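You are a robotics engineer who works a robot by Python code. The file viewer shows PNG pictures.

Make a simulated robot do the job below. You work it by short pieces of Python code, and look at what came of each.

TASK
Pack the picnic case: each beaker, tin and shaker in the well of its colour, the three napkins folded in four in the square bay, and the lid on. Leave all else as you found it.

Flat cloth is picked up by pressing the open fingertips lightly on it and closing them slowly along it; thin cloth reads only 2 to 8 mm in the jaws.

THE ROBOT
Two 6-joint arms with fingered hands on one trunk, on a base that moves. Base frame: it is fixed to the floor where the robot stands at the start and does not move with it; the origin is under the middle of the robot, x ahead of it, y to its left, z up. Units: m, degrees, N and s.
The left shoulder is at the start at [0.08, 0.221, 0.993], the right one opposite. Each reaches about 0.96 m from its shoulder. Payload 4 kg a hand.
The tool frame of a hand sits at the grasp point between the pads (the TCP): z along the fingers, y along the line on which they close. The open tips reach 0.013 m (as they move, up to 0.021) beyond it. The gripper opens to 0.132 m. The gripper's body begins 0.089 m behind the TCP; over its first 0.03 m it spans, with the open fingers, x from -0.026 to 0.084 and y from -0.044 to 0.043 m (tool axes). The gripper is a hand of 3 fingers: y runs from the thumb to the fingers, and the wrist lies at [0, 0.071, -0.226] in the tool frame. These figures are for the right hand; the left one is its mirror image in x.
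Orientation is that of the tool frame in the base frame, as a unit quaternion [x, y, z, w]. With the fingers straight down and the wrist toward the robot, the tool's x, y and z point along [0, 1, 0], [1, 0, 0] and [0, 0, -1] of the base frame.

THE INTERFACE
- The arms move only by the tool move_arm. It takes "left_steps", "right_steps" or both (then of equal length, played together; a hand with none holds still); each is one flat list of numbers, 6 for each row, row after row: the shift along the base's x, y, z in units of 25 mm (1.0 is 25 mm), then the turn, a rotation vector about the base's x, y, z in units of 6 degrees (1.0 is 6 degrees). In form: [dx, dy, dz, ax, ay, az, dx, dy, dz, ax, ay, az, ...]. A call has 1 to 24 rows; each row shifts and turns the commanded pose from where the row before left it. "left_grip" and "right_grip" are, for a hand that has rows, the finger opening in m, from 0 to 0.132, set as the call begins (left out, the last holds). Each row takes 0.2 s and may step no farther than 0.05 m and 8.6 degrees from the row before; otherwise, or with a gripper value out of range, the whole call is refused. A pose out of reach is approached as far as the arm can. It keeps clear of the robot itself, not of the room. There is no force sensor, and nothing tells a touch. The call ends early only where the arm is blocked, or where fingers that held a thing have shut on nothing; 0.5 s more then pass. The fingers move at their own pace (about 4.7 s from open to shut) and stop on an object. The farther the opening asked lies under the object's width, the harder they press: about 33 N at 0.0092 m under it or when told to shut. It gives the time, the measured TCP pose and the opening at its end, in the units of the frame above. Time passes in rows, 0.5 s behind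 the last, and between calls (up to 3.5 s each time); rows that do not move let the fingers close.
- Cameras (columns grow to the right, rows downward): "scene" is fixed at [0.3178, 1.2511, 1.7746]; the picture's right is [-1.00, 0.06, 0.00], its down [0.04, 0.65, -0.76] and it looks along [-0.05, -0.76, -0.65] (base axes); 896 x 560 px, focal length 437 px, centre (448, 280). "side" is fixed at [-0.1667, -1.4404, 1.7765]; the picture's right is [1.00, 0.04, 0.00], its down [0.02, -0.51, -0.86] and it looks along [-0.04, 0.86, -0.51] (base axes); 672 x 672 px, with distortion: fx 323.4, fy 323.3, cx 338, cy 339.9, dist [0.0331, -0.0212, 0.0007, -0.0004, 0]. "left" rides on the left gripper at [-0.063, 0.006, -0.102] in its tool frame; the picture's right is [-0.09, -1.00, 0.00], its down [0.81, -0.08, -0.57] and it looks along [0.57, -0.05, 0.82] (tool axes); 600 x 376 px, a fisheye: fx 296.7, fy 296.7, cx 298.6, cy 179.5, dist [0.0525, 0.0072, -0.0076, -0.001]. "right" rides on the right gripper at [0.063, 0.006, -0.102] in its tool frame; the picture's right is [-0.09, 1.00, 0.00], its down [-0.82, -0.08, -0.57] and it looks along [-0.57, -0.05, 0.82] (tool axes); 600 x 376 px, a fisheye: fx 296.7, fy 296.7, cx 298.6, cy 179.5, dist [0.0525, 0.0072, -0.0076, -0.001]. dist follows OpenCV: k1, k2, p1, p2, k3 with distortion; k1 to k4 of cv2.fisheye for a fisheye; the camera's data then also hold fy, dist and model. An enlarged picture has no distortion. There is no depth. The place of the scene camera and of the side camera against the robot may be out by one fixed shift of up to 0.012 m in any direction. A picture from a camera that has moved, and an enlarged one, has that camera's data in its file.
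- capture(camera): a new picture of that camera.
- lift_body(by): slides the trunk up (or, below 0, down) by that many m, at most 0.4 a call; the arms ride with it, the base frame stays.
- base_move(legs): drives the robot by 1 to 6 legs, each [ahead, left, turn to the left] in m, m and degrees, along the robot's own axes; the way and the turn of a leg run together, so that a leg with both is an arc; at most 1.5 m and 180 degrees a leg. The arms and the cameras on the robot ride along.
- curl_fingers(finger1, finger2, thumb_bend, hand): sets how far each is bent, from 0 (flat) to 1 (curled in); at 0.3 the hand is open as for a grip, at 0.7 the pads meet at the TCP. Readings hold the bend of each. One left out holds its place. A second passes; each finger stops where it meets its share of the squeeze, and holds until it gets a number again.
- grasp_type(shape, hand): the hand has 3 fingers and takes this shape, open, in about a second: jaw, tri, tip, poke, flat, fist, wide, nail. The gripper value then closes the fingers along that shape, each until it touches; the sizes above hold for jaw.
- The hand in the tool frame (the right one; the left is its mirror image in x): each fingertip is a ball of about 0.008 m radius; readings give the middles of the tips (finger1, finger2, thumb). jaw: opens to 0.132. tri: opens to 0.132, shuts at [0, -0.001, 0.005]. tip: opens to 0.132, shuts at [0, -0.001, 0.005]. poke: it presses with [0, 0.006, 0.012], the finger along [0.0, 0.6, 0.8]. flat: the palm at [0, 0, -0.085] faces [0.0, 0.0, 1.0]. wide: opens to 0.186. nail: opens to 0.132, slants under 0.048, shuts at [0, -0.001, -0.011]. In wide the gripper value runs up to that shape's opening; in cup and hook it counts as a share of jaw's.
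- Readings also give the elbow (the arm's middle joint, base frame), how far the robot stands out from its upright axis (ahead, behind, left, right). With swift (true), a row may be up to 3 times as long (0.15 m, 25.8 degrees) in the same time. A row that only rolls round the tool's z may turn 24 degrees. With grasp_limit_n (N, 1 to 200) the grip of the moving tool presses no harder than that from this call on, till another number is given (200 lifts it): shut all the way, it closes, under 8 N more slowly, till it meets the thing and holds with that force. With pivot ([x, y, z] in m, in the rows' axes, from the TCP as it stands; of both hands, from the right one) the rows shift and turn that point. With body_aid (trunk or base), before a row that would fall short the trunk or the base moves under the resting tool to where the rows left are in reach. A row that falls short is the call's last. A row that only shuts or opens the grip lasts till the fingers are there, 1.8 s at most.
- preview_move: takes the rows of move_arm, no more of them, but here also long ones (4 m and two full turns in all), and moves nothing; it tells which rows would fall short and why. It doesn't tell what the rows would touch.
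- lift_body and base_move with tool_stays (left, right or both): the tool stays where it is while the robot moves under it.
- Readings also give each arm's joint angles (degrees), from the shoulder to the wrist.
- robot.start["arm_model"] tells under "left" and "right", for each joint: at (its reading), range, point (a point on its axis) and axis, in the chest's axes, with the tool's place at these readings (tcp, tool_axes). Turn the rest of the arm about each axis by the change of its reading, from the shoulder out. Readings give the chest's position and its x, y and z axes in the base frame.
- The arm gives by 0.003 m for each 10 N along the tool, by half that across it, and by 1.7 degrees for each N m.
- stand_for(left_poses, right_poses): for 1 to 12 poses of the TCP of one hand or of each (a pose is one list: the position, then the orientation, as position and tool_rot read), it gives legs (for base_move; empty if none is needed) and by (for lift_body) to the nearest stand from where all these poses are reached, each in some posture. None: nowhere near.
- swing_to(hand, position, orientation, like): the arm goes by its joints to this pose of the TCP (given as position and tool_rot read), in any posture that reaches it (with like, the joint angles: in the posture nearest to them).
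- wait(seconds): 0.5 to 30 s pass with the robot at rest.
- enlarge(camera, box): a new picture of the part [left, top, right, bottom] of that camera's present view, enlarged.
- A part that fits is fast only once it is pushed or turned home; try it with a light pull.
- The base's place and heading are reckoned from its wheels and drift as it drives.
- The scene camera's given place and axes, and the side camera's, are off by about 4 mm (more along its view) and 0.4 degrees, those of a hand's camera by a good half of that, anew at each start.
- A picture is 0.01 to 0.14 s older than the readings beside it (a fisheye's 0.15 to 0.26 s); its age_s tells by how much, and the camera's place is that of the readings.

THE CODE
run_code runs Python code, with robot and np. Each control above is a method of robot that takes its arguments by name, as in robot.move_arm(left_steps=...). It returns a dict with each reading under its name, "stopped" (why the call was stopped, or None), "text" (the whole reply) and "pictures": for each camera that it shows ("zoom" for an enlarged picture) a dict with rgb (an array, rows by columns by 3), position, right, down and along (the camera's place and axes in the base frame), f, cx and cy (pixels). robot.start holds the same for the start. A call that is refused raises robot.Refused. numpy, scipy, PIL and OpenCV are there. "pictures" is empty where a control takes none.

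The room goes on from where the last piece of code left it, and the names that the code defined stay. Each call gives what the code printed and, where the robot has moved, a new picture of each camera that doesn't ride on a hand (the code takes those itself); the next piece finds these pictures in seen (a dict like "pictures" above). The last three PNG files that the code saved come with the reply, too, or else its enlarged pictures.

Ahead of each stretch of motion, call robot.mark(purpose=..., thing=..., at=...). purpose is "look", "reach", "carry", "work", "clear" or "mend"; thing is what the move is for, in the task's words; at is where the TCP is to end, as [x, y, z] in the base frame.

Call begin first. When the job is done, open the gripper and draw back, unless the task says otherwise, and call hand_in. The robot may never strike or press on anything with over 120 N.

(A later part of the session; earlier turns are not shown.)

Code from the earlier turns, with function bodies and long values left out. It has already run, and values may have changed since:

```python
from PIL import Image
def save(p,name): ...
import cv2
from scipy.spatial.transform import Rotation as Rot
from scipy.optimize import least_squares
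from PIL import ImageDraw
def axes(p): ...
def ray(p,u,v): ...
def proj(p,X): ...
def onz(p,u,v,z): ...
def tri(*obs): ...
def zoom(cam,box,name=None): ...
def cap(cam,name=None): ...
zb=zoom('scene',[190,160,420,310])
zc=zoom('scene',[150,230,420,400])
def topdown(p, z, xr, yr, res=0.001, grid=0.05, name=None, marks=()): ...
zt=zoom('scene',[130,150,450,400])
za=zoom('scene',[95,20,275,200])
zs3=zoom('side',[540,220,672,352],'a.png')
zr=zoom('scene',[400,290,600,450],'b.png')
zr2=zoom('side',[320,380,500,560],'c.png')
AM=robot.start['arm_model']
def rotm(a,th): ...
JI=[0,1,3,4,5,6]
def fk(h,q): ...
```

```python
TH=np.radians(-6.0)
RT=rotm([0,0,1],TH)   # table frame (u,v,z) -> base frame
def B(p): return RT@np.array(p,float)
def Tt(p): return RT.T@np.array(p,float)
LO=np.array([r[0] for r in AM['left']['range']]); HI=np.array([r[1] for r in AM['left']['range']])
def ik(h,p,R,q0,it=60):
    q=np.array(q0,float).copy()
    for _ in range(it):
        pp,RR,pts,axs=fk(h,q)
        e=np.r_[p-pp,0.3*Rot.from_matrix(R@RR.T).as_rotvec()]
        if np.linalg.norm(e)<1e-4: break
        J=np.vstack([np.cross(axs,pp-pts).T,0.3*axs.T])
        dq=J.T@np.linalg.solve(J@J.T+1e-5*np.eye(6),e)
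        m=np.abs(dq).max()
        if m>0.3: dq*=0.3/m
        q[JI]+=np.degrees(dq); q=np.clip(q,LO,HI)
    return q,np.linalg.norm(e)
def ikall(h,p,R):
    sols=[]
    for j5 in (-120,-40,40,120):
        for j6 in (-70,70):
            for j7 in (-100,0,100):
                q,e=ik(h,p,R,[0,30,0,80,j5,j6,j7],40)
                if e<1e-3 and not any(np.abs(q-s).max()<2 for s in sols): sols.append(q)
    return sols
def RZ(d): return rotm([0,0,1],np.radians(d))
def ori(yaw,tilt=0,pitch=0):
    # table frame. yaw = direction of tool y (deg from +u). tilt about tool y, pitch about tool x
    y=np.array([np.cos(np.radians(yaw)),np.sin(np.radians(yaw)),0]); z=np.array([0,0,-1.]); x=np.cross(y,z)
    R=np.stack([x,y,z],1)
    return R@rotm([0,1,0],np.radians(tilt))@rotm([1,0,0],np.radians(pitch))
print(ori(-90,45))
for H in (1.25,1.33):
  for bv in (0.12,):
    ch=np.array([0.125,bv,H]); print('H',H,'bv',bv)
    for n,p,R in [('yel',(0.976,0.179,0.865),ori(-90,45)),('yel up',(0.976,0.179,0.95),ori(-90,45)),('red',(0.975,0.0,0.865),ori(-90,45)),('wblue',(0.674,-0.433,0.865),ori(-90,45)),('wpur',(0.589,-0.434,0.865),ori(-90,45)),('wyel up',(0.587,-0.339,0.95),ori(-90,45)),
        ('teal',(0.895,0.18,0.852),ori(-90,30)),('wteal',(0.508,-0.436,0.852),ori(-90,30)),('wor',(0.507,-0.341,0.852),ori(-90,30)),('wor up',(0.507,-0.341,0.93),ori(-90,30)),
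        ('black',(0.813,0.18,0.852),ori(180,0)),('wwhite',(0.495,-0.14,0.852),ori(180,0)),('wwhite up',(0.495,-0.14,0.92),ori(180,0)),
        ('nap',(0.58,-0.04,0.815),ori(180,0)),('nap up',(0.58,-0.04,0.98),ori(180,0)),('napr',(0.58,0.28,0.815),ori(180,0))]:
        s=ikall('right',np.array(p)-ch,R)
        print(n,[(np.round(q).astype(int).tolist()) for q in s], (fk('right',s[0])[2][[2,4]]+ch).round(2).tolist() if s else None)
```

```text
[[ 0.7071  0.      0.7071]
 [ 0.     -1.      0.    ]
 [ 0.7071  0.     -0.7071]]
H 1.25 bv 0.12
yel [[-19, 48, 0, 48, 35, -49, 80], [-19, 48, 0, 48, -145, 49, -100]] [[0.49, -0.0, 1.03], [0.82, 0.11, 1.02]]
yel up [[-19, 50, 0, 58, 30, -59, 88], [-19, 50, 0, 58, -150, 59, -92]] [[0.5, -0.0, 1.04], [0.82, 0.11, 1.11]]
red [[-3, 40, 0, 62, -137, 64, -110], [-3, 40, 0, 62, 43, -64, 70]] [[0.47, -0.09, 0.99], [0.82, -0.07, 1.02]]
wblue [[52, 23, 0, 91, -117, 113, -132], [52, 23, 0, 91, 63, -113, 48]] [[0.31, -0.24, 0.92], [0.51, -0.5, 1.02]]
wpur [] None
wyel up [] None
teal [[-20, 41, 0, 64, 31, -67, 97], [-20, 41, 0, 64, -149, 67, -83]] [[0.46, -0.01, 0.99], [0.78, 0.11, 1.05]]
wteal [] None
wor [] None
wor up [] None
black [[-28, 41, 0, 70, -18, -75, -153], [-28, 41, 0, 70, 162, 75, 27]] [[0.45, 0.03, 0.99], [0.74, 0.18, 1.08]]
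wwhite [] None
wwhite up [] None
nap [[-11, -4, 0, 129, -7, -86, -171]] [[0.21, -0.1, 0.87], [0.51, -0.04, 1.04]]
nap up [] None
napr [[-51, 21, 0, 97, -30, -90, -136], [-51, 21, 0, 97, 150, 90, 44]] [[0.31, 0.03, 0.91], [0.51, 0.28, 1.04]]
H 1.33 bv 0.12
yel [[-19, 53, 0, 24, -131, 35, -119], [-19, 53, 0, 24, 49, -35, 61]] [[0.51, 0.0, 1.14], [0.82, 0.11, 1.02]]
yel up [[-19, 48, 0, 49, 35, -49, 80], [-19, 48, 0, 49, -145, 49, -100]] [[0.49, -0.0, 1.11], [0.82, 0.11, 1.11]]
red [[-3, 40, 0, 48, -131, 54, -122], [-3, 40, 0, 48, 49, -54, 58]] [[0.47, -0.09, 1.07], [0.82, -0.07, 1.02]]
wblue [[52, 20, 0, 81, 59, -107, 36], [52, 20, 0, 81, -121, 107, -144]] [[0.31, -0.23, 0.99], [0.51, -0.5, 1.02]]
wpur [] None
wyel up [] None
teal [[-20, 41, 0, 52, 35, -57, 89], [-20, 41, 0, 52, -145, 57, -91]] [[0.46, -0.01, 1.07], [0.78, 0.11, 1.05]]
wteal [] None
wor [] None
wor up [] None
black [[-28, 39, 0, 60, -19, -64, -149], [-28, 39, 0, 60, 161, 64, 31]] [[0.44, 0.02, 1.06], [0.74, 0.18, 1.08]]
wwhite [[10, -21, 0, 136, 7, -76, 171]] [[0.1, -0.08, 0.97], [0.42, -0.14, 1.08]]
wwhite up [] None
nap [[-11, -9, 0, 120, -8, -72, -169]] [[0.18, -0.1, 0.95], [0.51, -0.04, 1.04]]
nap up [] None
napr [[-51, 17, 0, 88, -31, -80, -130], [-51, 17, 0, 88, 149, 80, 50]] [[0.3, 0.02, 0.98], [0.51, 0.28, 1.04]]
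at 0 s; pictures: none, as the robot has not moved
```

```python
def marg(q): return min(np.min((q-LO)[JI]),np.min((HI-q)[JI]))
def ikA(h,p,R,j7=80):
    s=1 if h=='right' else -1
    q,e=ik(h,p,R,[0,20,0,80,0,-70,s*j7],60); return q,e
for H,bv in [(1.33,0.12),(1.33,0.18),(1.38,0.18),(1.40,0.12)]:
    ch=np.array([0.125,bv,H]); print('H',H,'bv',bv)
    for n,p,t,yaws in [('yel',(0.976,0.179,0.865),40,[-90]),('red',(0.975,0.0,0.865),40,[-90]),('teal',(0.895,0.18,0.852),25,[-90]),('black',(0.813,0.18,0.855),10,[-90]),
          ('wblue',(0.674,-0.433,0.865),40,[-90,-110,-135]),('wpur',(0.589,-0.434,0.865),40,[-90,-110,-135]),('wyel',(0.587,-0.339,0.865),40,[-90,-110,-135]),
          ('wteal',(0.508,-0.436,0.852),25,[-90,-110,-135,-180]),('wor',(0.507,-0.341,0.852),25,[-90,-110,-135,-180]),('wpink',(0.495,-0.26,0.855),10,[-90,-110,-135,-180]),('wwhite',(0.495,-0.14,0.855),10,[-90,-110,-135,-180])]:
        out=[]
        for yw in yaws:
            o=[]
            for dz in (0,0.08):
                q,e=ikA('right',np.array(p)+[0,0,dz]-ch,ori(yw,t)); o.append(int(marg(q)) if e<1e-3 else None)
            out.append((yw,o,np.round(q[JI]).astype(int).tolist()))
        print(n,out)
```

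```text
H 1.33 bv 0.12
yel [(-90, [None, 40], [-18, 52, 43, 35, -52, 82])]
red [(-90, [42, 47], [-3, 43, 58, 42, -67, 73])]
teal [(-90, [44, 44], [-19, 45, 59, 32, -70, 98])]
black [(-90, [38, 28], [-20, 41, 69, 34, -87, 112])]
wblue [(-90, [6, 0], [51, 25, 90, 60, -115, 51]), (-110, [22, 14], [48, 18, 101, 54, -100, 66]), (-135, [43, 33], [41, 12, 110, 38, -82, 87])]
wpur [(-90, [None, None], [59, 18, 101, 64, -115, 51]), (-110, [14, 6], [57, 11, 111, 58, -108, 64]), (-135, [35, 26], [50, 3, 121, 43, -88, 83])]
wyel [(-90, [1, None], [52, 7, 116, 64, -115, 59]), (-110, [19, 11], [49, 0, 125, 55, -103, 71]), (-135, [25, 15], [39, -7, 131, 36, -83, 91])]
wteal [(-90, [None, None], [65, 18, 106, 60, -115, 59]), (-110, [None, None], [63, 12, 113, 57, -115, 72]), (-135, [17, 7], [59, 5, 122, 47, -107, 89]), (-180, [28, 19], [46, 1, 127, 14, -84, 129])]
wor [(-90, [None, None], [58, 7, 121, 63, -115, 68]), (-110, [2, None], [55, 0, 128, 56, -115, 79]), (-135, [21, 12], [50, -6, 134, 43, -103, 96]), (-180, [19, 10], [32, -8, 137, 4, -82, 140])]
wpink [(-90, [None, None], [45, 5, 129, 62, -115, 90]), (-110, [None, None], [43, 0, 133, 54, -115, 100]), (-135, [14, 2], [40, -5, 138, 43, -112, 115]), (-180, [14, 4], [28, -10, 142, 11, -93, 152])]
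wwhite [(-90, [None, None], [24, -6, 139, 55, -115, 100]), (-110, [11, None], [22, -10, 143, 46, -115, 111]), (-135, [10, 0], [16, -15, 146, 30, -101, 129]), (-180, [None, None], [0, -15, 146, -8, -91, 172])]
H 1.33 bv 0.18
yel [(-90, [31, 49], [-13, 47, 51, 37, -58, 80])]
red [(-90, [42, 44], [3, 43, 58, 45, -71, 69])]
teal [(-90, [49, 39], [-14, 41, 65, 34, -75, 96])]
black [(-90, [32, 23], [-15, 38, 75, 36, -91, 109])]
wblue [(-90, [6, None], [55, 32, 78, 59, -115, 45]), (-110, [20, 13], [53, 24, 91, 55, -101, 61]), (-135, [41, 32], [47, 17, 102, 42, -83, 82])]
wpur [(-90, [None, None], [63, 26, 89, 62, -115, 45]), (-110, [12, 5], [61, 18, 101, 59, -109, 60]), (-135, [33, 24], [56, 10, 112, 46, -90, 78])]
wyel [(-90, [None, None], [57, 14, 107, 64, -115, 54]), (-110, [15, 8], [55, 6, 117, 58, -107, 67]), (-135, [31, 21], [47, -1, 125, 41, -87, 85])]
wteal [(-90, [None, None], [68, 26, 95, 56, -115, 52]), (-110, [None, None], [66, 19, 103, 56, -115, 67]), (-135, [15, 6], [64, 13, 112, 48, -108, 85]), (-180, [35, 27], [52, 7, 120, 18, -84, 124])]
wor [(-90, [None, None], [63, 14, 112, 62, -115, 62]), (-110, [None, None], [61, 8, 119, 57, -115, 75]), (-135, [18, 8], [57, 1, 127, 46, -106, 92]), (-180, [24, 15], [41, -3, 131, 10, -83, 133])]
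wpink [(-90, [None, None], [52, 12, 122, 63, -115, 84]), (-110, [None, None], [51, 6, 126, 56, -115, 95]), (-135, [9, None], [48, 1, 131, 46, -115, 110]), (-180, [18, 9], [39, -5, 137, 18, -95, 145])]
wwhite [(-90, [None, None], [36, -1, 135, 60, -115, 95]), (-110, [3, None], [34, -6, 139, 51, -115, 105]), (-135, [13, 4], [30, -11, 143, 38, -107, 121]), (-180, [10, 1], [15, -14, 145, 2, -91, 162])]
H 1.38 bv 0.18
yel [(-90, [None, 39], [-13, 48, 42, 41, -51, 73])]
red [(-90, [24, 48], [3, 43, 51, 47, -65, 63])]
teal [(-90, [40, 45], [-14, 40, 59, 36, -69, 91])]
black [(-90, [39, 29], [-15, 36, 70, 36, -86, 105])]
wblue [(-90, [11, 3], [55, 31, 72, 56, -112, 38]), (-110, [25, 18], [53, 22, 86, 54, -97, 55]), (-135, [47, 37], [47, 15, 96, 42, -77, 76])]
wpur [(-90, [2, None], [63, 24, 84, 58, -115, 38]), (-110, [16, 9], [61, 15, 96, 57, -105, 53]), (-135, [39, 30], [56, 7, 107, 46, -85, 72])]
wyel [(-90, [3, None], [57, 11, 102, 60, -115, 46]), (-110, [20, 12], [55, 3, 111, 56, -102, 59]), (-135, [38, 27], [47, -4, 120, 42, -80, 79])]
wteal [(-90, [None, None], [67, 23, 90, 50, -115, 43]), (-110, [3, None], [66, 16, 98, 52, -115, 60]), (-135, [21, 12], [64, 9, 107, 47, -103, 79]), (-180, [42, 32], [52, 3, 115, 18, -76, 121])]
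wor [(-90, [None, None], [62, 10, 107, 54, -115, 52]), (-110, [5, None], [60, 4, 114, 53, -115, 67]), (-135, [24, 15], [57, -3, 122, 45, -100, 85]), (-180, [31, 21], [41, -7, 126, 11, -74, 131])]
wpink [(-90, [None, None], [51, 7, 117, 52, -115, 72]), (-110, [None, None], [50, 2, 121, 50, -115, 86]), (-135, [16, 5], [48, -4, 126, 43, -109, 103]), (-180, [25, 15], [39, -9, 132, 18, -85, 142])]
wwhite [(-90, [None, None], [35, -6, 130, 51, -115, 83]), (-110, [10, 0], [33, -11, 133, 46, -115, 96]), (-135, [20, 9], [30, -16, 137, 36, -98, 115]), (-180, [11, 7], [15, -19, 140, 2, -80, 162])]
H 1.4 bv 0.12
yel [(-90, [None, 16], [-18, 58, 18, 48, -38, 65])]
red [(-90, [None, 44], [-3, 43, 47, 46, -59, 64])]
teal [(-90, [15, 46], [-19, 44, 48, 35, -61, 92])]
black [(-90, [44, 36], [-20, 39, 61, 35, -78, 106])]
wblue [(-90, [13, 5], [51, 22, 82, 56, -109, 42]), (-110, [29, 21], [48, 14, 94, 53, -94, 57]), (-135, [51, 42], [41, 8, 102, 40, -73, 80])]
wpur [(-90, [4, None], [59, 15, 93, 58, -115, 40]), (-110, [20, 13], [57, 7, 104, 56, -102, 55]), (-135, [44, 34], [50, -1, 113, 44, -80, 74])]
wyel [(-90, [8, 0], [52, 3, 108, 59, -114, 47]), (-110, [26, 18], [49, -5, 117, 54, -96, 60]), (-135, [35, 23], [39, -11, 123, 38, -73, 83])]
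wteal [(-90, [None, None], [64, 14, 99, 50, -115, 46]), (-110, [6, None], [63, 8, 106, 51, -115, 61]), (-135, [25, 15], [59, 1, 114, 45, -99, 80]), (-180, [38, 27], [46, -4, 120, 14, -72, 126])]
wor [(-90, [None, None], [57, 2, 114, 53, -115, 54]), (-110, [10, 1], [55, -5, 120, 51, -113, 68]), (-135, [32, 20], [50, -11, 126, 42, -93, 87]), (-180, [29, 18], [32, -14, 128, 4, -69, 139])]
wpink [(-90, [None, None], [44, -2, 122, 49, -115, 74]), (-110, [6, None], [43, -6, 125, 47, -115, 87]), (-135, [24, 13], [40, -11, 130, 40, -102, 106]), (-180, [23, 12], [29, -16, 134, 11, -79, 150])]
wwhite [(-90, [6, None], [24, -12, 131, 47, -115, 87]), (-110, [21, 10], [22, -17, 135, 42, -105, 101]), (-135, [20, 9], [16, -21, 138, 30, -88, 122]), (-180, [None, None], [0, -21, 138, -8, -76, 172])]
at 0 s; pictures: none, as the robot has not moved
```

```python
ST={}
def upd(r):
    ST.update({k:v for k,v in r.items() if k not in('pictures','text')}); 
    if r.get('stopped'): print('STOPPED:',r['stopped'])
    return r
upd(robot.start)
robot.mark(purpose='reach',thing='beakers on the tray',at=[0.55,-0.30,1.05])
r=upd(robot.base_move(legs=[[0,0.136,0]])); print(r['robot x, y, heading'])
r=upd(robot.lift_body(by=0.35)); print(r['chest position'])
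r=upd(robot.base_move(legs=[[0.135,0.005,-5.8]])); print(r['text'])
```

```text
[0.0002, 0.1376, 0.4]
[0.0027, 0.1364, 1.3429]
clock: 8.8
left_position: [0.6369, 0.6867, 0.7979]
left_tool_rot: [0.717, 0.652, 0.247, 0.007]
left_finger_gap: 0.132
left_shape: jaw
left_bend: [0.3, 0.3, 0.3]
left_fingertips: [[-0.0121, 0.0737, 0.0051], [0.012, 0.0742, 0.0059], [0.0006, -0.0746, 0.0046]]
left_joint angles: [39.7, 12.7, 0.0, 89.5, -28.1, -105.1, -39.3]
left_elbow: [0.335, 0.414, 0.985]
right_position: [0.329, -0.2307, 1.3898]
right_tool_rot: [0.741, 0.672, -0.002, -0.001]
right_finger_gap: 0.132
right_shape: jaw
right_bend: [0.3, 0.3, 0.3]
right_fingertips: [[0.0123, 0.0743, 0.0053], [-0.0114, 0.0739, 0.0047], [-0.0002, -0.076, 0.0045]]
right_joint angles: [29.9, 76.9, 0.0, 130.6, 20.7, 114.9, -14.6]
right_elbow: [0.499, -0.309, 1.295]
trunk travel left (down, up): [-0.595, 0.245]
robot x, y, heading: [0.1345, 0.1372, -5.5]
stands out: [0.53, 0.29, 0.62, 0.48]
chest position: [0.1381, 0.1347, 1.3429]
chest axes: [[0.9953, -0.0964, -0.0017], [0.0964, 0.9953, 0.0], [0.0017, -0.0002, 1.0]]
at 9 s; pictures: scene, side
```

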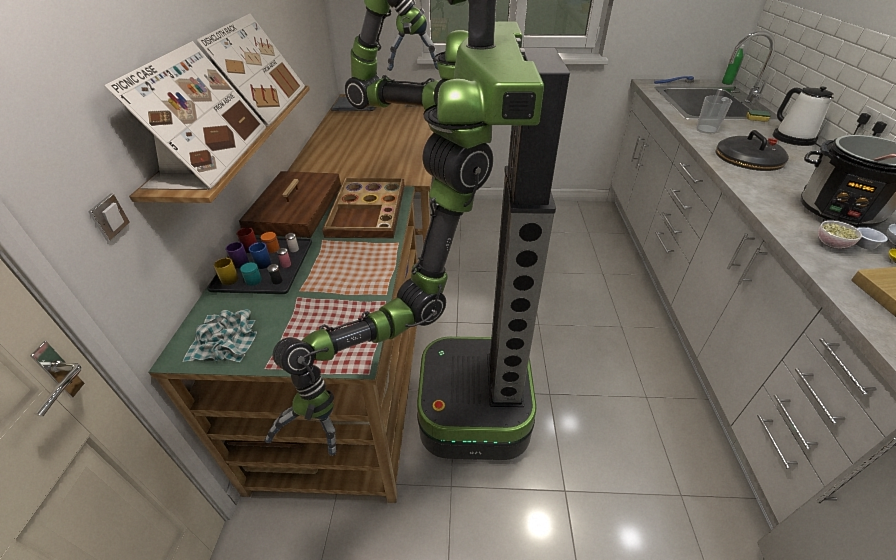

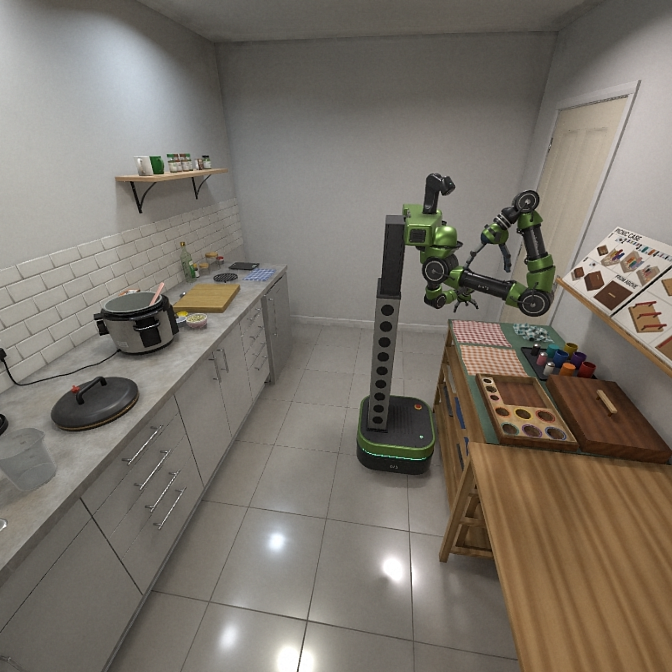

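```python
def chest():
    return np.array(ST['chest position']),np.array(ST['chest axes']).T
def toC(pT,RTl):
    c,Rc=chest(); return Rc.T@(B(pT)-c),Rc.T@RT@RTl
def fkT(h,q):
    c,Rc=chest(); p,R,pts,axs=fk(h,q); M=RT.T@Rc
    return Tt(c)+M@p,M@R,Tt(c)+pts@M.T,axs@M.T
def curT(h):
    return Tt(ST[h+'_position']),RT.T@Rot.from_quat(ST[h+'_tool_rot']).as_matrix()
def quatB(R): return Rot.from_matrix(RT@R).as_quat().tolist()
q0=np.array(ST['right_joint angles']); print(fkT('right',q0)[0],curT('right')[0])
pT=np.array([0.60,-0.30,1.0]); Rg=ori(-120,40)
sols=ikall('right',*toC(pT,Rg))
for s in sols:
    print(s.round())
    for t in np.linspace(0,1,9):
        p,R,pts,axs=fkT('right',q0+(s-q0)*t); print('  ',p.round(2),pts[2].round(2),pts[4].round(2))
print(np.array(robot.start['pictures']['right']['rgb']).shape)
```

```text
[ 0.3491 -0.1951  1.3906] [ 0.3513 -0.195   1.3898]
[ 43.   1.   0. 132.  48. -99.  85.]
   [ 0.35 -0.2   1.39] [ 0.53 -0.26  1.3 ] [ 0.42 -0.19  1.62]
   [ 0.26 -0.21  1.43] [ 0.51 -0.26  1.23] [ 0.45 -0.22  1.57]
   [ 0.24 -0.24  1.51] [ 0.49 -0.25  1.18] [ 0.47 -0.25  1.52]
   [ 0.29 -0.29  1.6 ] [ 0.46 -0.24  1.12] [ 0.49 -0.27  1.46]
   [ 0.42 -0.35  1.62] [ 0.42 -0.23  1.08] [ 0.49 -0.28  1.41]
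   [ 0.56 -0.41  1.54] [ 0.37 -0.2   1.04] [ 0.49 -0.3   1.35]
   [ 0.66 -0.42  1.38] [ 0.33 -0.18  1.  ] [ 0.48 -0.3   1.29]
   [ 0.68 -0.38  1.18] [ 0.28 -0.14  0.98] [ 0.46 -0.3   1.23]
   [ 0.6 -0.3  1. ] [ 0.24 -0.1   0.97] [ 0.44 -0.29  1.17]
[  43.    1.    0.  132. -132.   99.  -95.]
   [ 0.35 -0.2   1.39] [ 0.53 -0.26  1.3 ] [ 0.42 -0.19  1.62]
   [ 0.37 -0.14  1.37] [ 0.51 -0.26  1.23] [ 0.45 -0.22  1.57]
   [ 0.42 -0.09  1.35] [ 0.49 -0.25  1.18] [ 0.47 -0.25  1.52]
   [ 0.49 -0.07  1.33] [ 0.46 -0.24  1.12] [ 0.49 -0.27  1.46]
   [ 0.56 -0.08  1.3 ] [ 0.42 -0.23  1.08] [ 0.49 -0.28  1.41]
   [ 0.62 -0.12  1.25] [ 0.37 -0.2   1.04] [ 0.49 -0.3   1.35]
   [ 0.65 -0.18  1.17] [ 0.33 -0.18  1.  ] [ 0.48 -0.3   1.29]
   [ 0.65 -0.24  1.09] [ 0.28 -0.14  0.98] [ 0.46 -0.3   1.23]
   [ 0.6 -0.3  1. ] [ 0.24 -0.1   0.97] [ 0.44 -0.29  1.17]
(376, 600, 3)
at 9 s; pictures: none, as the robot has not moved
```

```python
pT=np.array([0.61,-0.28,1.01]); Rg=ori(-115,40)
q,e=ik('right',*toC(pT,Rg),[43,1,0,132,-132,99,-95]); print(q.round(),e)
robot.mark(purpose='reach',thing='red beaker',at=B([0.975,0.0,0.865]).tolist())
r=upd(robot.swing_to(hand='right',position=B(pT).tolist(),orientation=quatB(Rg),like=q.tolist())); print(r['text'])
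VIEWS=[]
def view(h,name=None,tag=''):
    p=cap(h,name); p['tool']=curT(h); p['tag']=tag; p['h']=h; p['toolB']=(np.array(ST[h+'_position']),Rot.from_quat(ST[h+'_tool_rot']).as_matrix()); VIEWS.append(p); return p
def zview(h,box,name=None,tag=''):
    p=zoom(h,box,name); p['tool']=curT(h); p['tag']=tag; p['h']=h; p['toolB']=(np.array(ST[h+'_position']),Rot.from_quat(ST[h+'_tool_rot']).as_matrix()); VIEWS.append(p); return p
v0=view('right','a.png','case0')
z0=zview('right',[140,20,500,260],'b.png','case0'); print({a:b for a,b in z0.items() if a!='rgb'},z0['rgb'].shape)
```

```text
[  41.    2.    0.  132. -130.  101.  -95.] 7.665188158287392e-07
clock: 13.5
left_position: [0.6375, 0.6868, 0.7976]
left_tool_rot: [0.717, 0.652, 0.247, 0.007]
left_finger_gap: 0.132
left_shape: jaw
left_bend: [0.3, 0.3, 0.3]
left_fingertips: [[-0.0121, 0.0737, 0.0051], [0.012, 0.0742, 0.0059], [0.0006, -0.0746, 0.0046]]
left_joint angles: [39.6, 12.8, 0.0, 89.3, -28.1, -105.1, -39.2]
left_elbow: [0.336, 0.414, 0.986]
right_position: [0.5771, -0.3426, 1.0098]
right_tool_rot: [0.905, -0.253, 0.328, 0.093]
right_finger_gap: 0.132
right_shape: jaw
right_bend: [0.3, 0.3, 0.3]
right_fingertips: [[0.0123, 0.0743, 0.0053], [-0.0114, 0.0739, 0.0047], [-0.0002, -0.076, 0.0045]]
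right_joint angles: [41.3, 2.3, 0.0, 132.4, -129.9, 101.6, -94.9]
right_elbow: [0.23, -0.131, 0.97]
trunk travel left (down, up): [-0.595, 0.245]
robot x, y, heading: [0.1345, 0.1372, -5.5]
stands out: [0.54, 0.29, 0.62, 0.52]
chest position: [0.138, 0.135, 1.3428]
chest axes: [[0.9953, -0.0964, -0.0017], [0.0964, 0.9953, -0.0002], [0.0018, 0.0001, 1.0]]
{'position': array([ 0.56  , -0.3379,  1.1289]), 'right': array([-0.5759, -0.8155, -0.0579]), 'down': array([-0.8114,  0.5788, -0.0812]), 'along': array([ 0.0997,  0.0002, -0.995 ]), 'f': 398.8, 'cx': 254.8, 'cy': 372.7, 'age_s': 0.239, 'tool': (array([ 0.6098, -0.2804,  1.0098]), array([[ 0.6945, -0.4271,  0.579 ],
       [-0.3264, -0.9042, -0.2755],
       [ 0.6412,  0.0024, -0.7674]])), 'tag': 'case0', 'h': 'right', 'toolB': (array([ 0.5771, -0.3426,  1.0098]), array([[ 0.6566, -0.5193,  0.547 ],
       [-0.3972, -0.8546, -0.3345],
       [ 0.6412,  0.0024, -0.7674]]))} (600, 600, 3)
at 14 s; pictures: scene, side, a.png, b.png
```

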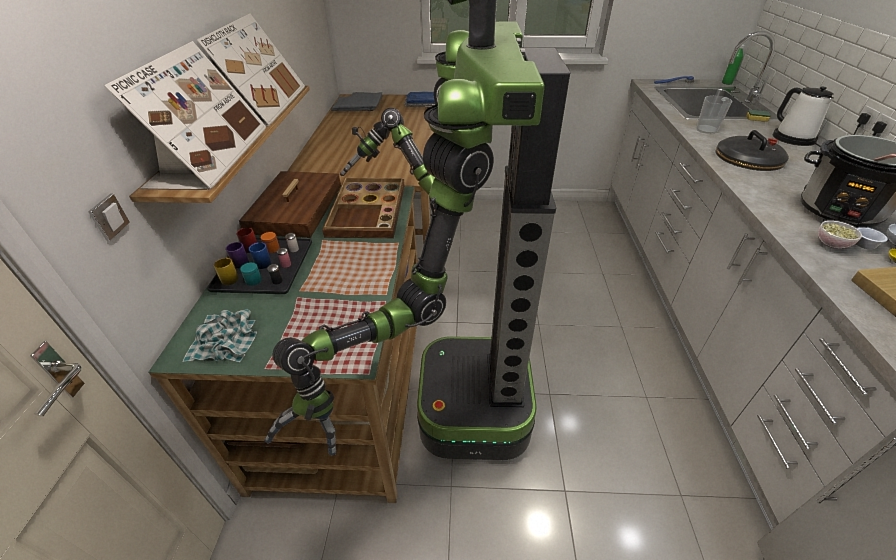

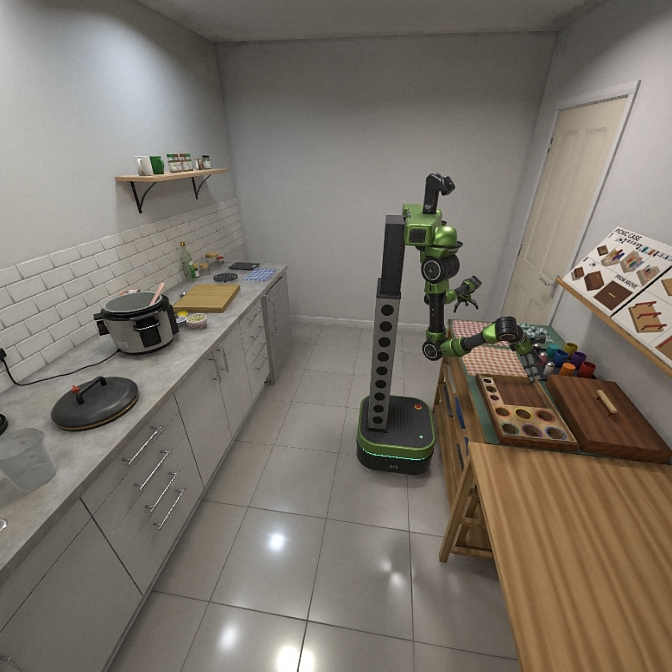

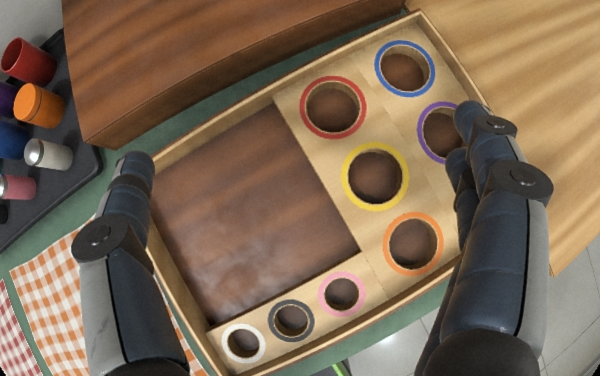

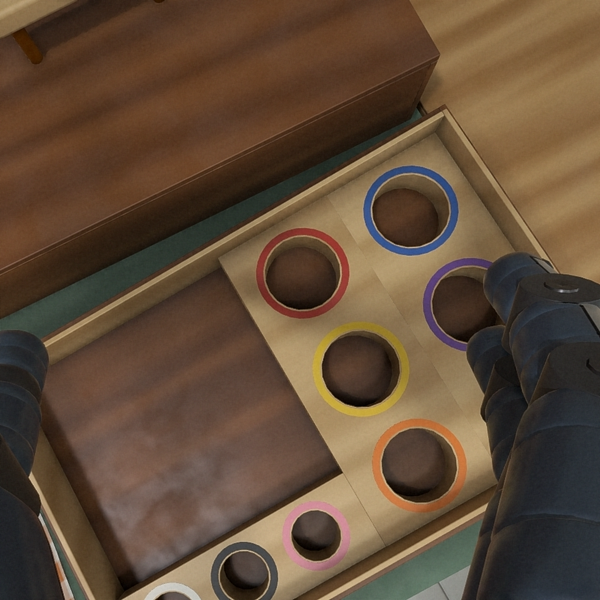

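```python
from scipy.ndimage import map_coordinates, gaussian_filter1d
def projT(p,X): return proj(p,np.atleast_2d(np.array(X,float))@RT.T)
def onzT(p,u,v,z): return Tt(onz(p,u,v,z))
def mapT(p,z,ur,vr,res=0.001,grid=0.05,name=None,marks=()):
    q=dict(p); 
    for k in ('position','right','down','along'): q[k]=RT.T@np.array(p[k])
    return topdown(q,z,ur,vr,res,grid,name,marks)
def boxfor(p,c,r,pad=6):
    a=np.linspace(0,2*np.pi,24); uv=projT(p,np.array(c)+r*np.stack([np.cos(a),np.sin(a),0*a],1))
    H,W=p['rgb'].shape[:2]; lo=uv.min(0)-pad; hi=uv.max(0)+pad
    return [int(max(0,lo[0])),int(max(0,lo[1])),int(min(W,hi[0])),int(min(H,hi[1]))]
def sample(p,X):
    uv=projT(p,X.reshape(-1,3)); im=p['rgb'].astype(float)
    out=np.stack([map_coordinates(im[:,:,k],[uv[:,1]-0.0,uv[:,0]-0.0],order=1,cval=np.nan) for k in range(3)],1)
    return out.reshape(X.shape[:-1]+(3,))
def fitcirc(P):
    P=np.array(P)[:,:2]; c=P.mean(0); r=np.linalg.norm(P-c,axis=1).mean()
    s=least_squares(lambda x:np.linalg.norm(P-x[:2],axis=1)-x[2],[*c,r],loss='cauchy',f_scale=0.0003)
    return s.x,s.fun
def edgecirc(p,c,r,w=0.003,n=90,arc=None,iters=2,sig=3):
    c=np.array(c,float)
    for it in range(iters):
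        a=np.linspace(0,2*np.pi,n,endpoint=False) if arc is None else np.radians(np.linspace(arc[0],arc[1],n))
        rr=np.arange(r-w,r+w,0.0001)
        D=np.stack([np.cos(a),np.sin(a),0*a],1)
        X=c+D[:,None,:]*rr[None,:,None]
        S=sample(p,X); G=np.linalg.norm(gaussian_filter1d(S,sig,axis=1,order=1),axis=2)
        ok=~np.isnan(G).any(1); G=np.nan_to_num(G); k=G.argmax(1); ok&=(k>1)&(k<len(rr)-2)
        P=X[np.arange(len(a)),k][ok]
        x,res=fitcirc(P); c=np.array([x[0],x[1],c[2]]); r=x[2]; w=min(w,0.0015)
    good=np.abs(res)<0.0005
    return c,r,projT(p,P[good]),good.sum()
WELL0={n:onzT(v0,*uv,0.828) for n,uv in dict(red=(333,107),blue=(405,68),yellow=(375,177),purple=(447,131),orange=(413,243),pink=(342,295),black=(291,320),white=(244,343)).items()}
RW=dict(red=.0355,blue=.0355,yellow=.0355,purple=.0355,orange=.0335,teal=.0335,pink=.0245,black=.0245,white=.0245)
OBS=[]
ims=[]
for n,c in WELL0.items():
    z=zview('right',boxfor(v0,c,RW[n]+0.006),tag='case0')
    cc,r,uv,k=edgecirc(z,c,RW[n],0.003)
    print(n,c,cc,round(r,4),k); OBS.append(('w'+n,z,uv))
    I=Image.fromarray(z['rgb']); d=ImageDraw.Draw(I)
    for a in uv: d.ellipse([a[0]-2,a[1]-2,a[0]+2,a[1]+2],fill=(0,255,0))
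    ims.append(I.resize((400,400)))
def sheet(ims,cols,name):
    w,h=ims[0].size; S=Image.new('RGB',(w*cols,h*((len(ims)+cols-1)//cols)))
    for i,I in enumerate(ims): S.paste(I,(w*(i%cols),h*(i//cols)))
    S.save(name)
sheet(ims,4,'a.png')
```

```text
red [ 0.6713 -0.3434  0.828 ] [ 0.6717 -0.3438  0.828 ] 0.0356 90
blue [ 0.6726 -0.4387  0.828 ] [ 0.6726 -0.4394  0.828 ] 0.0357 90
yellow [ 0.5859 -0.3437  0.828 ] [ 0.5861 -0.3447  0.828 ] 0.0356 90
purple [ 0.5888 -0.4408  0.828 ] [ 0.5871 -0.4402  0.828 ] 0.0356 66
orange [ 0.5063 -0.3453  0.828 ] [ 0.5045 -0.3455  0.828 ] 0.0337 90
pink [ 0.4963 -0.255   0.828 ] [ 0.4965 -0.255   0.828 ] 0.0246 90
black [ 0.4974 -0.1953  0.828 ] [ 0.4959 -0.1947  0.828 ] 0.0247 90
white [ 0.4961 -0.1357  0.828 ] [ 0.4953 -0.1343  0.828 ] 0.0246 90
at 14 s; pictures: a.png
```

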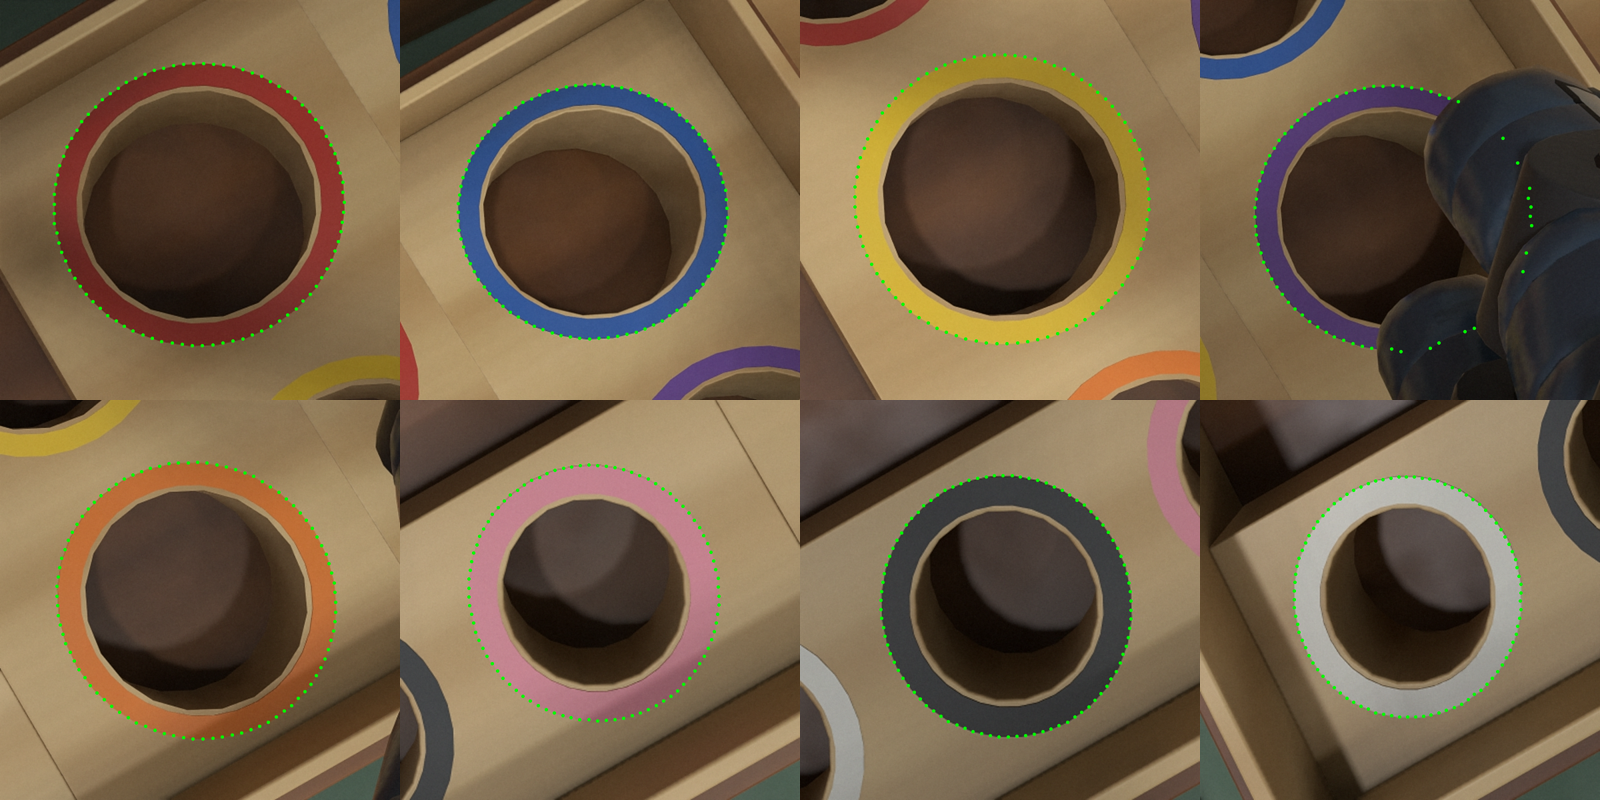

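```python
from scipy.spatial.transform import Slerp
CMD={'right':(pT.copy(),Rg.copy()),'left':curT('left')}
def rang(Ra,Rb): return np.degrees(np.linalg.norm(Rot.from_matrix(Rb@Ra.T).as_rotvec()))
def dense(start,wps,rad=0.03):
    # polyline with rounded corners -> dense samples of (pos, s) with s the waypoint parameter
    P=[np.array(start[0],float)]+[np.array(w[0],float) for w in wps]
    pts=[np.r_[P[0],0]]
    for i in range(1,len(P)-1):
        a,b,c=np.r_[P[i-1],i-1],np.r_[P[i],i],np.r_[P[i+1],i+1]
        la=np.linalg.norm(P[i]-P[i-1]); lb=np.linalg.norm(P[i+1]-P[i])
        rd=wps[i-1][2] if len(wps[i-1])>2 else rad
        fa=min(0.5,rd/max(la,1e-6)); fb=min(0.5,rd/max(lb,1e-6))
        A=b+(a-b)*fa; C=b+(c-b)*fb
        pts+=list(np.linspace(pts[-1],A,60)[1:])
        for t in np.linspace(0,1,30)[1:]: pts.append((1-t)**2*A+2*t*(1-t)*b+t*t*C)
    pts+=list(np.linspace(pts[-1],np.r_[P[-1],len(P)-1],60)[1:])
    pts=np.array(pts)
    sl=Slerp(np.arange(len(P)),Rot.from_matrix([start[1]]+[w[1] for w in wps]))
    return pts,sl
def plan(h,wps,step=0.04,astep=7.5,rad=0.03,n=None,e0=0.35,e1=0.25,start=None):
    start=start or CMD[h]
    pts,sl=dense(start,wps,rad); Rs=sl(np.clip(pts[:,3],0,len(wps)))
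    dl=np.linalg.norm(np.diff(pts[:,:3],axis=0),axis=1)/step
    da=np.degrees((Rs[1:]*Rs[:-1].inv()).magnitude())/astep
    d=np.maximum(dl,da)+1e-9; s=np.r_[0,np.cumsum(d)]; sm=(s[1:]+s[:-1])/2
    vel=np.minimum(1,np.minimum(e0+0.55*sm,e1+0.45*(s[-1]-sm)))
    t=np.r_[0,np.cumsum(d/vel)]
    N=n or max(1,int(np.ceil(t[-1]-1e-6)))
    ts=np.linspace(0,t[-1],N+1)[1:]
    Q=np.stack([np.interp(ts,t,pts[:,k]) for k in range(4)],1)
    return [(Q[i,:3],sl(np.clip(Q[i,3],0,len(wps))).as_matrix()) for i in range(N)]
def torows(start,poses):
    p,R=start; out=[]
    for pp,RR in poses:
        out+=list(B(pp-p)/0.025)+list(np.degrees(RT@Rot.from_matrix(RR@R.T).as_rotvec())/6); p,R=pp,RR
    return [float(x) for x in out]
def boxd(X,lo,hi): return np.linalg.norm(np.maximum(0,np.maximum(np.array(lo)-X,X-np.array(hi))),axis=-1)
def spheres(h,q):
    p,R,pts,axs=fkT(h,q); s=1 if h=='right' else -1
    S=[(pts[2],0.075),(pts[4]+0.025*axs[4],0.055),(pts[4]-0.025*axs[4],0.055)]
    S+=[(pts[1]+(pts[2]-pts[1])*t,0.055) for t in (0.3,0.5,0.7,0.85)]
    S+=[(pts[3]+(pts[4]-pts[3])*t,0.048) for t in (0,0.2,0.4,0.6,0.8)]
    S+=[(pts[4]-axs[5]*d,0.043) for d in (0.06,0.11)]
    S+=[(p+R@np.array([0,0,-0.115]),0.043),(p+R@np.array([s*0.064,0.006,-0.108]),0.027)]
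    return np.array([a for a,b in S]),np.array([b for a,b in S])
def clear(h,q):
    X,r=spheres(h,q)
    return (min((boxd(X,[0.845,-0.7,1.172],[1.1,0.31,1.21])-r).min(),(boxd(X,[0.88,-0.7,1.2],[1.1,0.28,1.5])-r).min()),(boxd(X,[0.405,-1.5,0],[1.1,0.57,0.80])-r).min(),(1.034-X[:,0]-r).min())
def check(h,poses,q=None,verbose=True):
    q=np.array(ST[h+'_joint angles'] if q is None else q,float); Q=[]; E=0
    for pp,RR in poses:
        q,e=ik(h,*toC(pp,RR),q); Q.append(q); E=max(E,e)
    C=np.array([clear(h,q) for q in Q]); m=min(marg(q) for q in Q)
    if verbose: print(h,len(poses),'rows err %.4f marg %.0f'%(E,m),'shelf/table/wall',C.min(0).round(3),'q',Q[-1][JI].round(),'maxdq %.0f'%(np.abs(np.diff(np.array([Q[0]]+Q),axis=0)).max()))
    return Q,E,C.min(0)
def run(moves,grips={},force=False,**kw):
    # moves: {hand: poses}
    N=max(len(v) for v in moves.values())
    moves={h:list(v)+[v[-1]]*(N-len(v)) for h,v in moves.items()}
    for h,v in moves.items():
        Q,E,C=check(h,v)
        if not force and (E>2e-3 or C.min()<0.003): raise RuntimeError('check failed '+h)
    nch=(N+23)//24; per=(N+nch-1)//nch
    for k in range(0,N,per):
        a=dict(kw)
        for h,v in moves.items():
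            a[h+'_steps']=torows(CMD[h],v[k:k+per])
            if h in grips and k==0: a[h+'_grip']=grips[h]
        r=upd(robot.move_arm(**a))
        for h,v in moves.items():
            CMD[h]=v[k:k+per][-1]; p,R=curT(h)
            print(' ',h,'at',p,'off',((p-CMD[h][0])*1000).round(1),'%.1f deg'%rang(R,CMD[h][1]),'gap',ST[h+'_finger_gap'],'H',ST['chest position'][2])
        if r.get('stopped'): print(r['text']); raise RuntimeError('stopped')
    return r
def go(h,wps,grip=None,hold=0,gl=None,force=False,**kw):
    ps=plan(h,wps,**kw); ps+=[ps[-1]]*hold
    return run({h:ps},{} if grip is None else {h:grip},force=force,**({} if gl is None else {'grasp_limit_n':gl}))
R40=ori(-90,40)
ps=plan('right',[((0.80,-0.07,1.0),ori(-95,40))]); Q,_,_=check('right',ps)
for tl in (40,45,50):
  for p in [(0.975,0,0.865),(0.975,0,0.95),(0.976,0.179,0.865),(0.976,0.179,0.95),(0.93,0.0,0.96),(0.9,0.0,0.98)]:
    print(tl,p,end=' '); check('right',[(np.array(p),ori(-90,tl))],Q[-1])
r=go('right',[((0.80,-0.07,1.0),ori(-95,42))],grip=0.078)
print(ST['right_fingertips'])
v1=view('right','a.png','mid')
```

```text
right 10 rows err 0.0000 marg 14 shelf/table/wall [0.055 0.128 0.228] q [   8.   18.  108. -139.   89.  -93.] maxdq 5
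40 (0.975, 0, 0.865) right 1 rows err 0.0000 marg 34 shelf/table/wall [0.055 0.11  0.052] q [   0.   44.   41. -130.   58. -122.] maxdq 0
40 (0.975, 0, 0.95) right 1 rows err 0.0000 marg 28 shelf/table/wall [-0.018  0.195  0.052] q [   0.   43.   58. -136.   68. -110.] maxdq 0
40 (0.976, 0.179, 0.865) right 1 rows err 0.0002 marg 10 shelf/table/wall [0.055 0.11  0.052] q [ -16.   59.   12. -126.   36. -124.] maxdq 0
40 (0.976, 0.179, 0.95) right 1 rows err 0.0001 marg 21 shelf/table/wall [-0.015  0.195  0.052] q [ -15.   49.   46. -143.   54. -100.] maxdq 0
40 (0.93, 0.0, 0.96) right 1 rows err 0.0001 marg 26 shelf/table/wall [0.015 0.183 0.098] q [   0.   35.   74. -138.   74. -104.] maxdq 0
40 (0.9, 0.0, 0.98) right 1 rows err 0.0000 marg 25 shelf/table/wall [0.035 0.167 0.127] q [   0.   31.   84. -139.   79. -100.] maxdq 0
45 (0.975, 0, 0.865) right 1 rows err 0.0001 marg 36 shelf/table/wall [0.076 0.103 0.063] q [   0.   41.   46. -128.   55. -126.] maxdq 0
45 (0.975, 0, 0.95) right 1 rows err 0.0000 marg 29 shelf/table/wall [0.001 0.188 0.063] q [   0.   40.   61. -135.   65. -113.] maxdq 0
45 (0.976, 0.179, 0.865) right 1 rows err 0.0000 marg 26 shelf/table/wall [0.077 0.103 0.062] q [ -16.   50.   28. -129.   37. -121.] maxdq 0
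45 (0.976, 0.179, 0.95) right 1 rows err 0.0000 marg 21 shelf/table/wall [0.005 0.188 0.062] q [ -16.   46.   51. -143.   51. -103.] maxdq 0
45 (0.93, 0.0, 0.96) right 1 rows err 0.0001 marg 27 shelf/table/wall [0.033 0.171 0.108] q [   0.   32.   77. -137.   70. -108.] maxdq 0
45 (0.9, 0.0, 0.98) right 1 rows err 0.0000 marg 26 shelf/table/wall [0.043 0.156 0.138] q [   0.   28.   86. -138.   75. -103.] maxdq 0
50 (0.975, 0, 0.865) right 1 rows err 0.0000 marg 39 shelf/table/wall [0.093 0.096 0.074] q [   0.   38.   48. -125.   52. -131.] maxdq 0
50 (0.975, 0, 0.95) right 1 rows err 0.0000 marg 31 shelf/table/wall [0.02  0.181 0.074] q [   0.   37.   64. -133.   61. -117.] maxdq 0
50 (0.976, 0.179, 0.865) right 1 rows err 0.0000 marg 30 shelf/table/wall [0.094 0.096 0.073] q [ -16.   47.   32. -127.   34. -126.] maxdq 0
50 (0.976, 0.179, 0.95) right 1 rows err 0.0000 marg 22 shelf/table/wall [0.024 0.181 0.073] q [ -16.   43.   54. -142.   47. -106.] maxdq 0
50 (0.93, 0.0, 0.96) right 1 rows err 0.0000 marg 29 shelf/table/wall [0.051 0.16  0.119] q [   0.   29.   79. -135.   66. -112.] maxdq 0
50 (0.9, 0.0, 0.98) right 1 rows err 0.0000 marg 27 shelf/table/wall [0.047 0.146 0.149] q [   0.   26.   88. -137.   70. -107.] maxdq 0
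right 10 rows err 0.0000 marg 15 shelf/table/wall [0.059 0.128 0.232] q [   8.   17.  109. -138.   87.  -95.] maxdq 5
  right at [ 0.7997 -0.0696  0.9999] off [-0.3  0.4 -0.1] 0.2 deg gap 0.079 H 1.3428
[[0.0112, 0.047, 0.0056], [-0.0122, 0.0474, 0.0055], [-0.0002, -0.0477, 0.0035]]
at 16 s; pictures: scene, side, a.png
```

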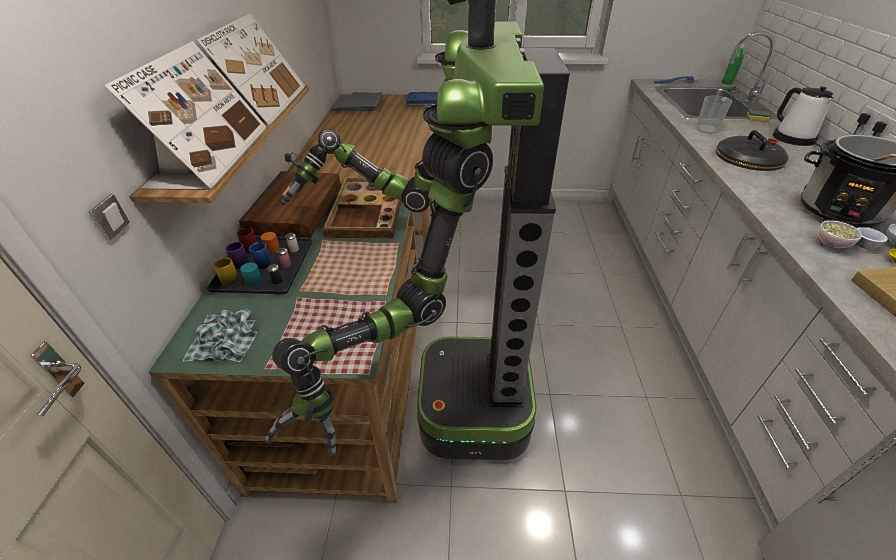

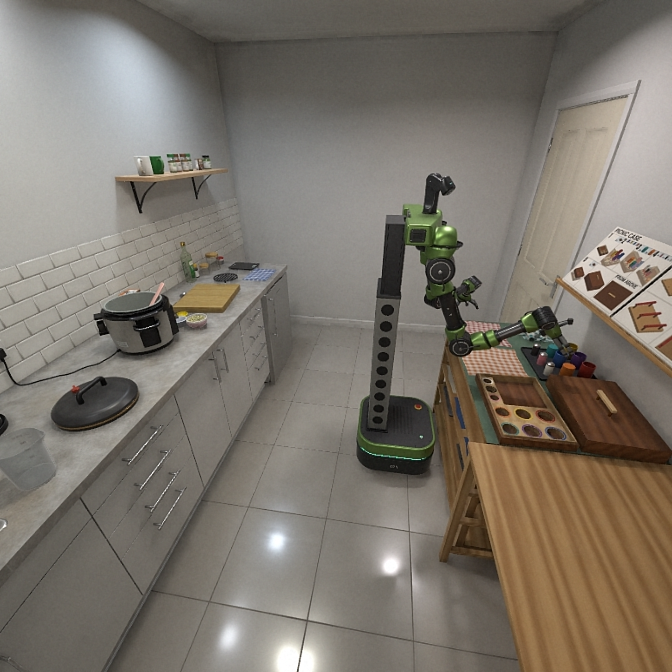

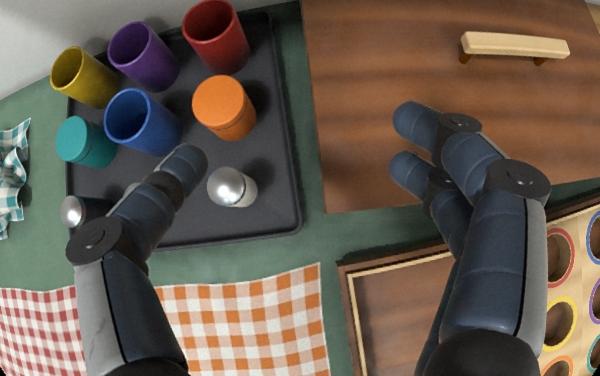

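```python
def ontoolx(p,u,v,x):
    o,d=ray(p,u,v); t,R=p['toolB']; o=R.T@(o-t); d=R.T@d; return o+d*(x-o[0])/d[0]
for nm,p,L in [('open',v0,[((95,237),0.012),((520,177),0.024),((495,123),0.022),((130,181),0.009),((136,165),0),((470,116),0.012)]),('79',v1,[((95,237),0.012),((520,178),0.024),((460,123),0.022),((162,181),0.009),((190,160),0),((408,119),0.012)])]:
    print(nm,[ontoolx(p,*uv,x).round(3).tolist() for uv,x in L])
print('tips proj',[proj(v1,v1['toolB'][0]+v1['toolB'][1]@np.array(t)) for t in ST['right_fingertips']])
zoom('scene',[265,115,365,215],'b.png'); zoom('side',[510,295,600,385],'c.png')
TOP0=dict(red=((207,21),0.879,0.0275),purple=((129,44),0.879,0.0275),yellow=((67,67),0.879,0.0275),blue=((127,115),0.879,0.0275),orange=((217,100),0.862,0.0255),teal=((72,139),0.862,0.0255),white=((226,186),0.864,0.016),black=((72,211),0.864,0.016))
ims=[]
def show(z,uv):
    I=Image.fromarray(z['rgb']); d=ImageDraw.Draw(I)
    for a in uv: d.ellipse([a[0]-2,a[1]-2,a[0]+2,a[1]+2],fill=(0,255,0))
    return I.resize((400,400))
ZM={}
for n,(uv,zz,rr) in TOP0.items():
    c=onzT(v1,*uv,zz); z=zview('right',boxfor(v1,c,rr+0.008),tag='mid'); ZM[n]=z
    cc,r,uv,k=edgecirc(z,c,rr,0.003); print(n,c,cc,round(r,4),k); ims.append(show(z,uv))
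sheet(ims,4,'a.png')
```

```text
open [[0.012, -0.06, -0.051], [0.024, 0.056, -0.052], [0.022, 0.07, -0.018], [0.009, -0.066, -0.017], [0.0, -0.081, 0.011], [0.012, 0.077, 0.01]]
79 [[0.012, -0.061, -0.05], [0.024, 0.055, -0.052], [0.022, 0.056, -0.017], [0.009, -0.051, -0.018], [0.0, -0.051, 0.011], [0.012, 0.046, 0.01]]
tips proj [array([[412.3388, 125.0006]]), array([[407.6601, 172.1875]]), array([[192.676 , 168.7714]])]
red [0.9816 0.0041 0.879 ] [0.9823 0.0049 0.879 ] 0.0271 56
purple [0.9826 0.0954 0.879 ] [0.9824 0.0971 0.879 ] 0.0272 56
yellow [0.9848 0.1877 0.879 ] [0.9862 0.1882 0.879 ] 0.0272 53
blue [0.8986 0.0945 0.879 ] [0.8982 0.0946 0.879 ] 0.0273 58
orange [0.8989 0.0041 0.862 ] [0.8989 0.0037 0.862 ] 0.0265 71
teal [0.8984 0.1873 0.862 ] [0.9002 0.1897 0.862 ] 0.0267 77
white [0.815  0.0034 0.864 ] [0.8149 0.0041 0.864 ] 0.0175 78
black [0.8161 0.188  0.864 ] [0.8158 0.1905 0.864 ] 0.0174 74
at 16 s; pictures: b.png, c.png, a.png
```

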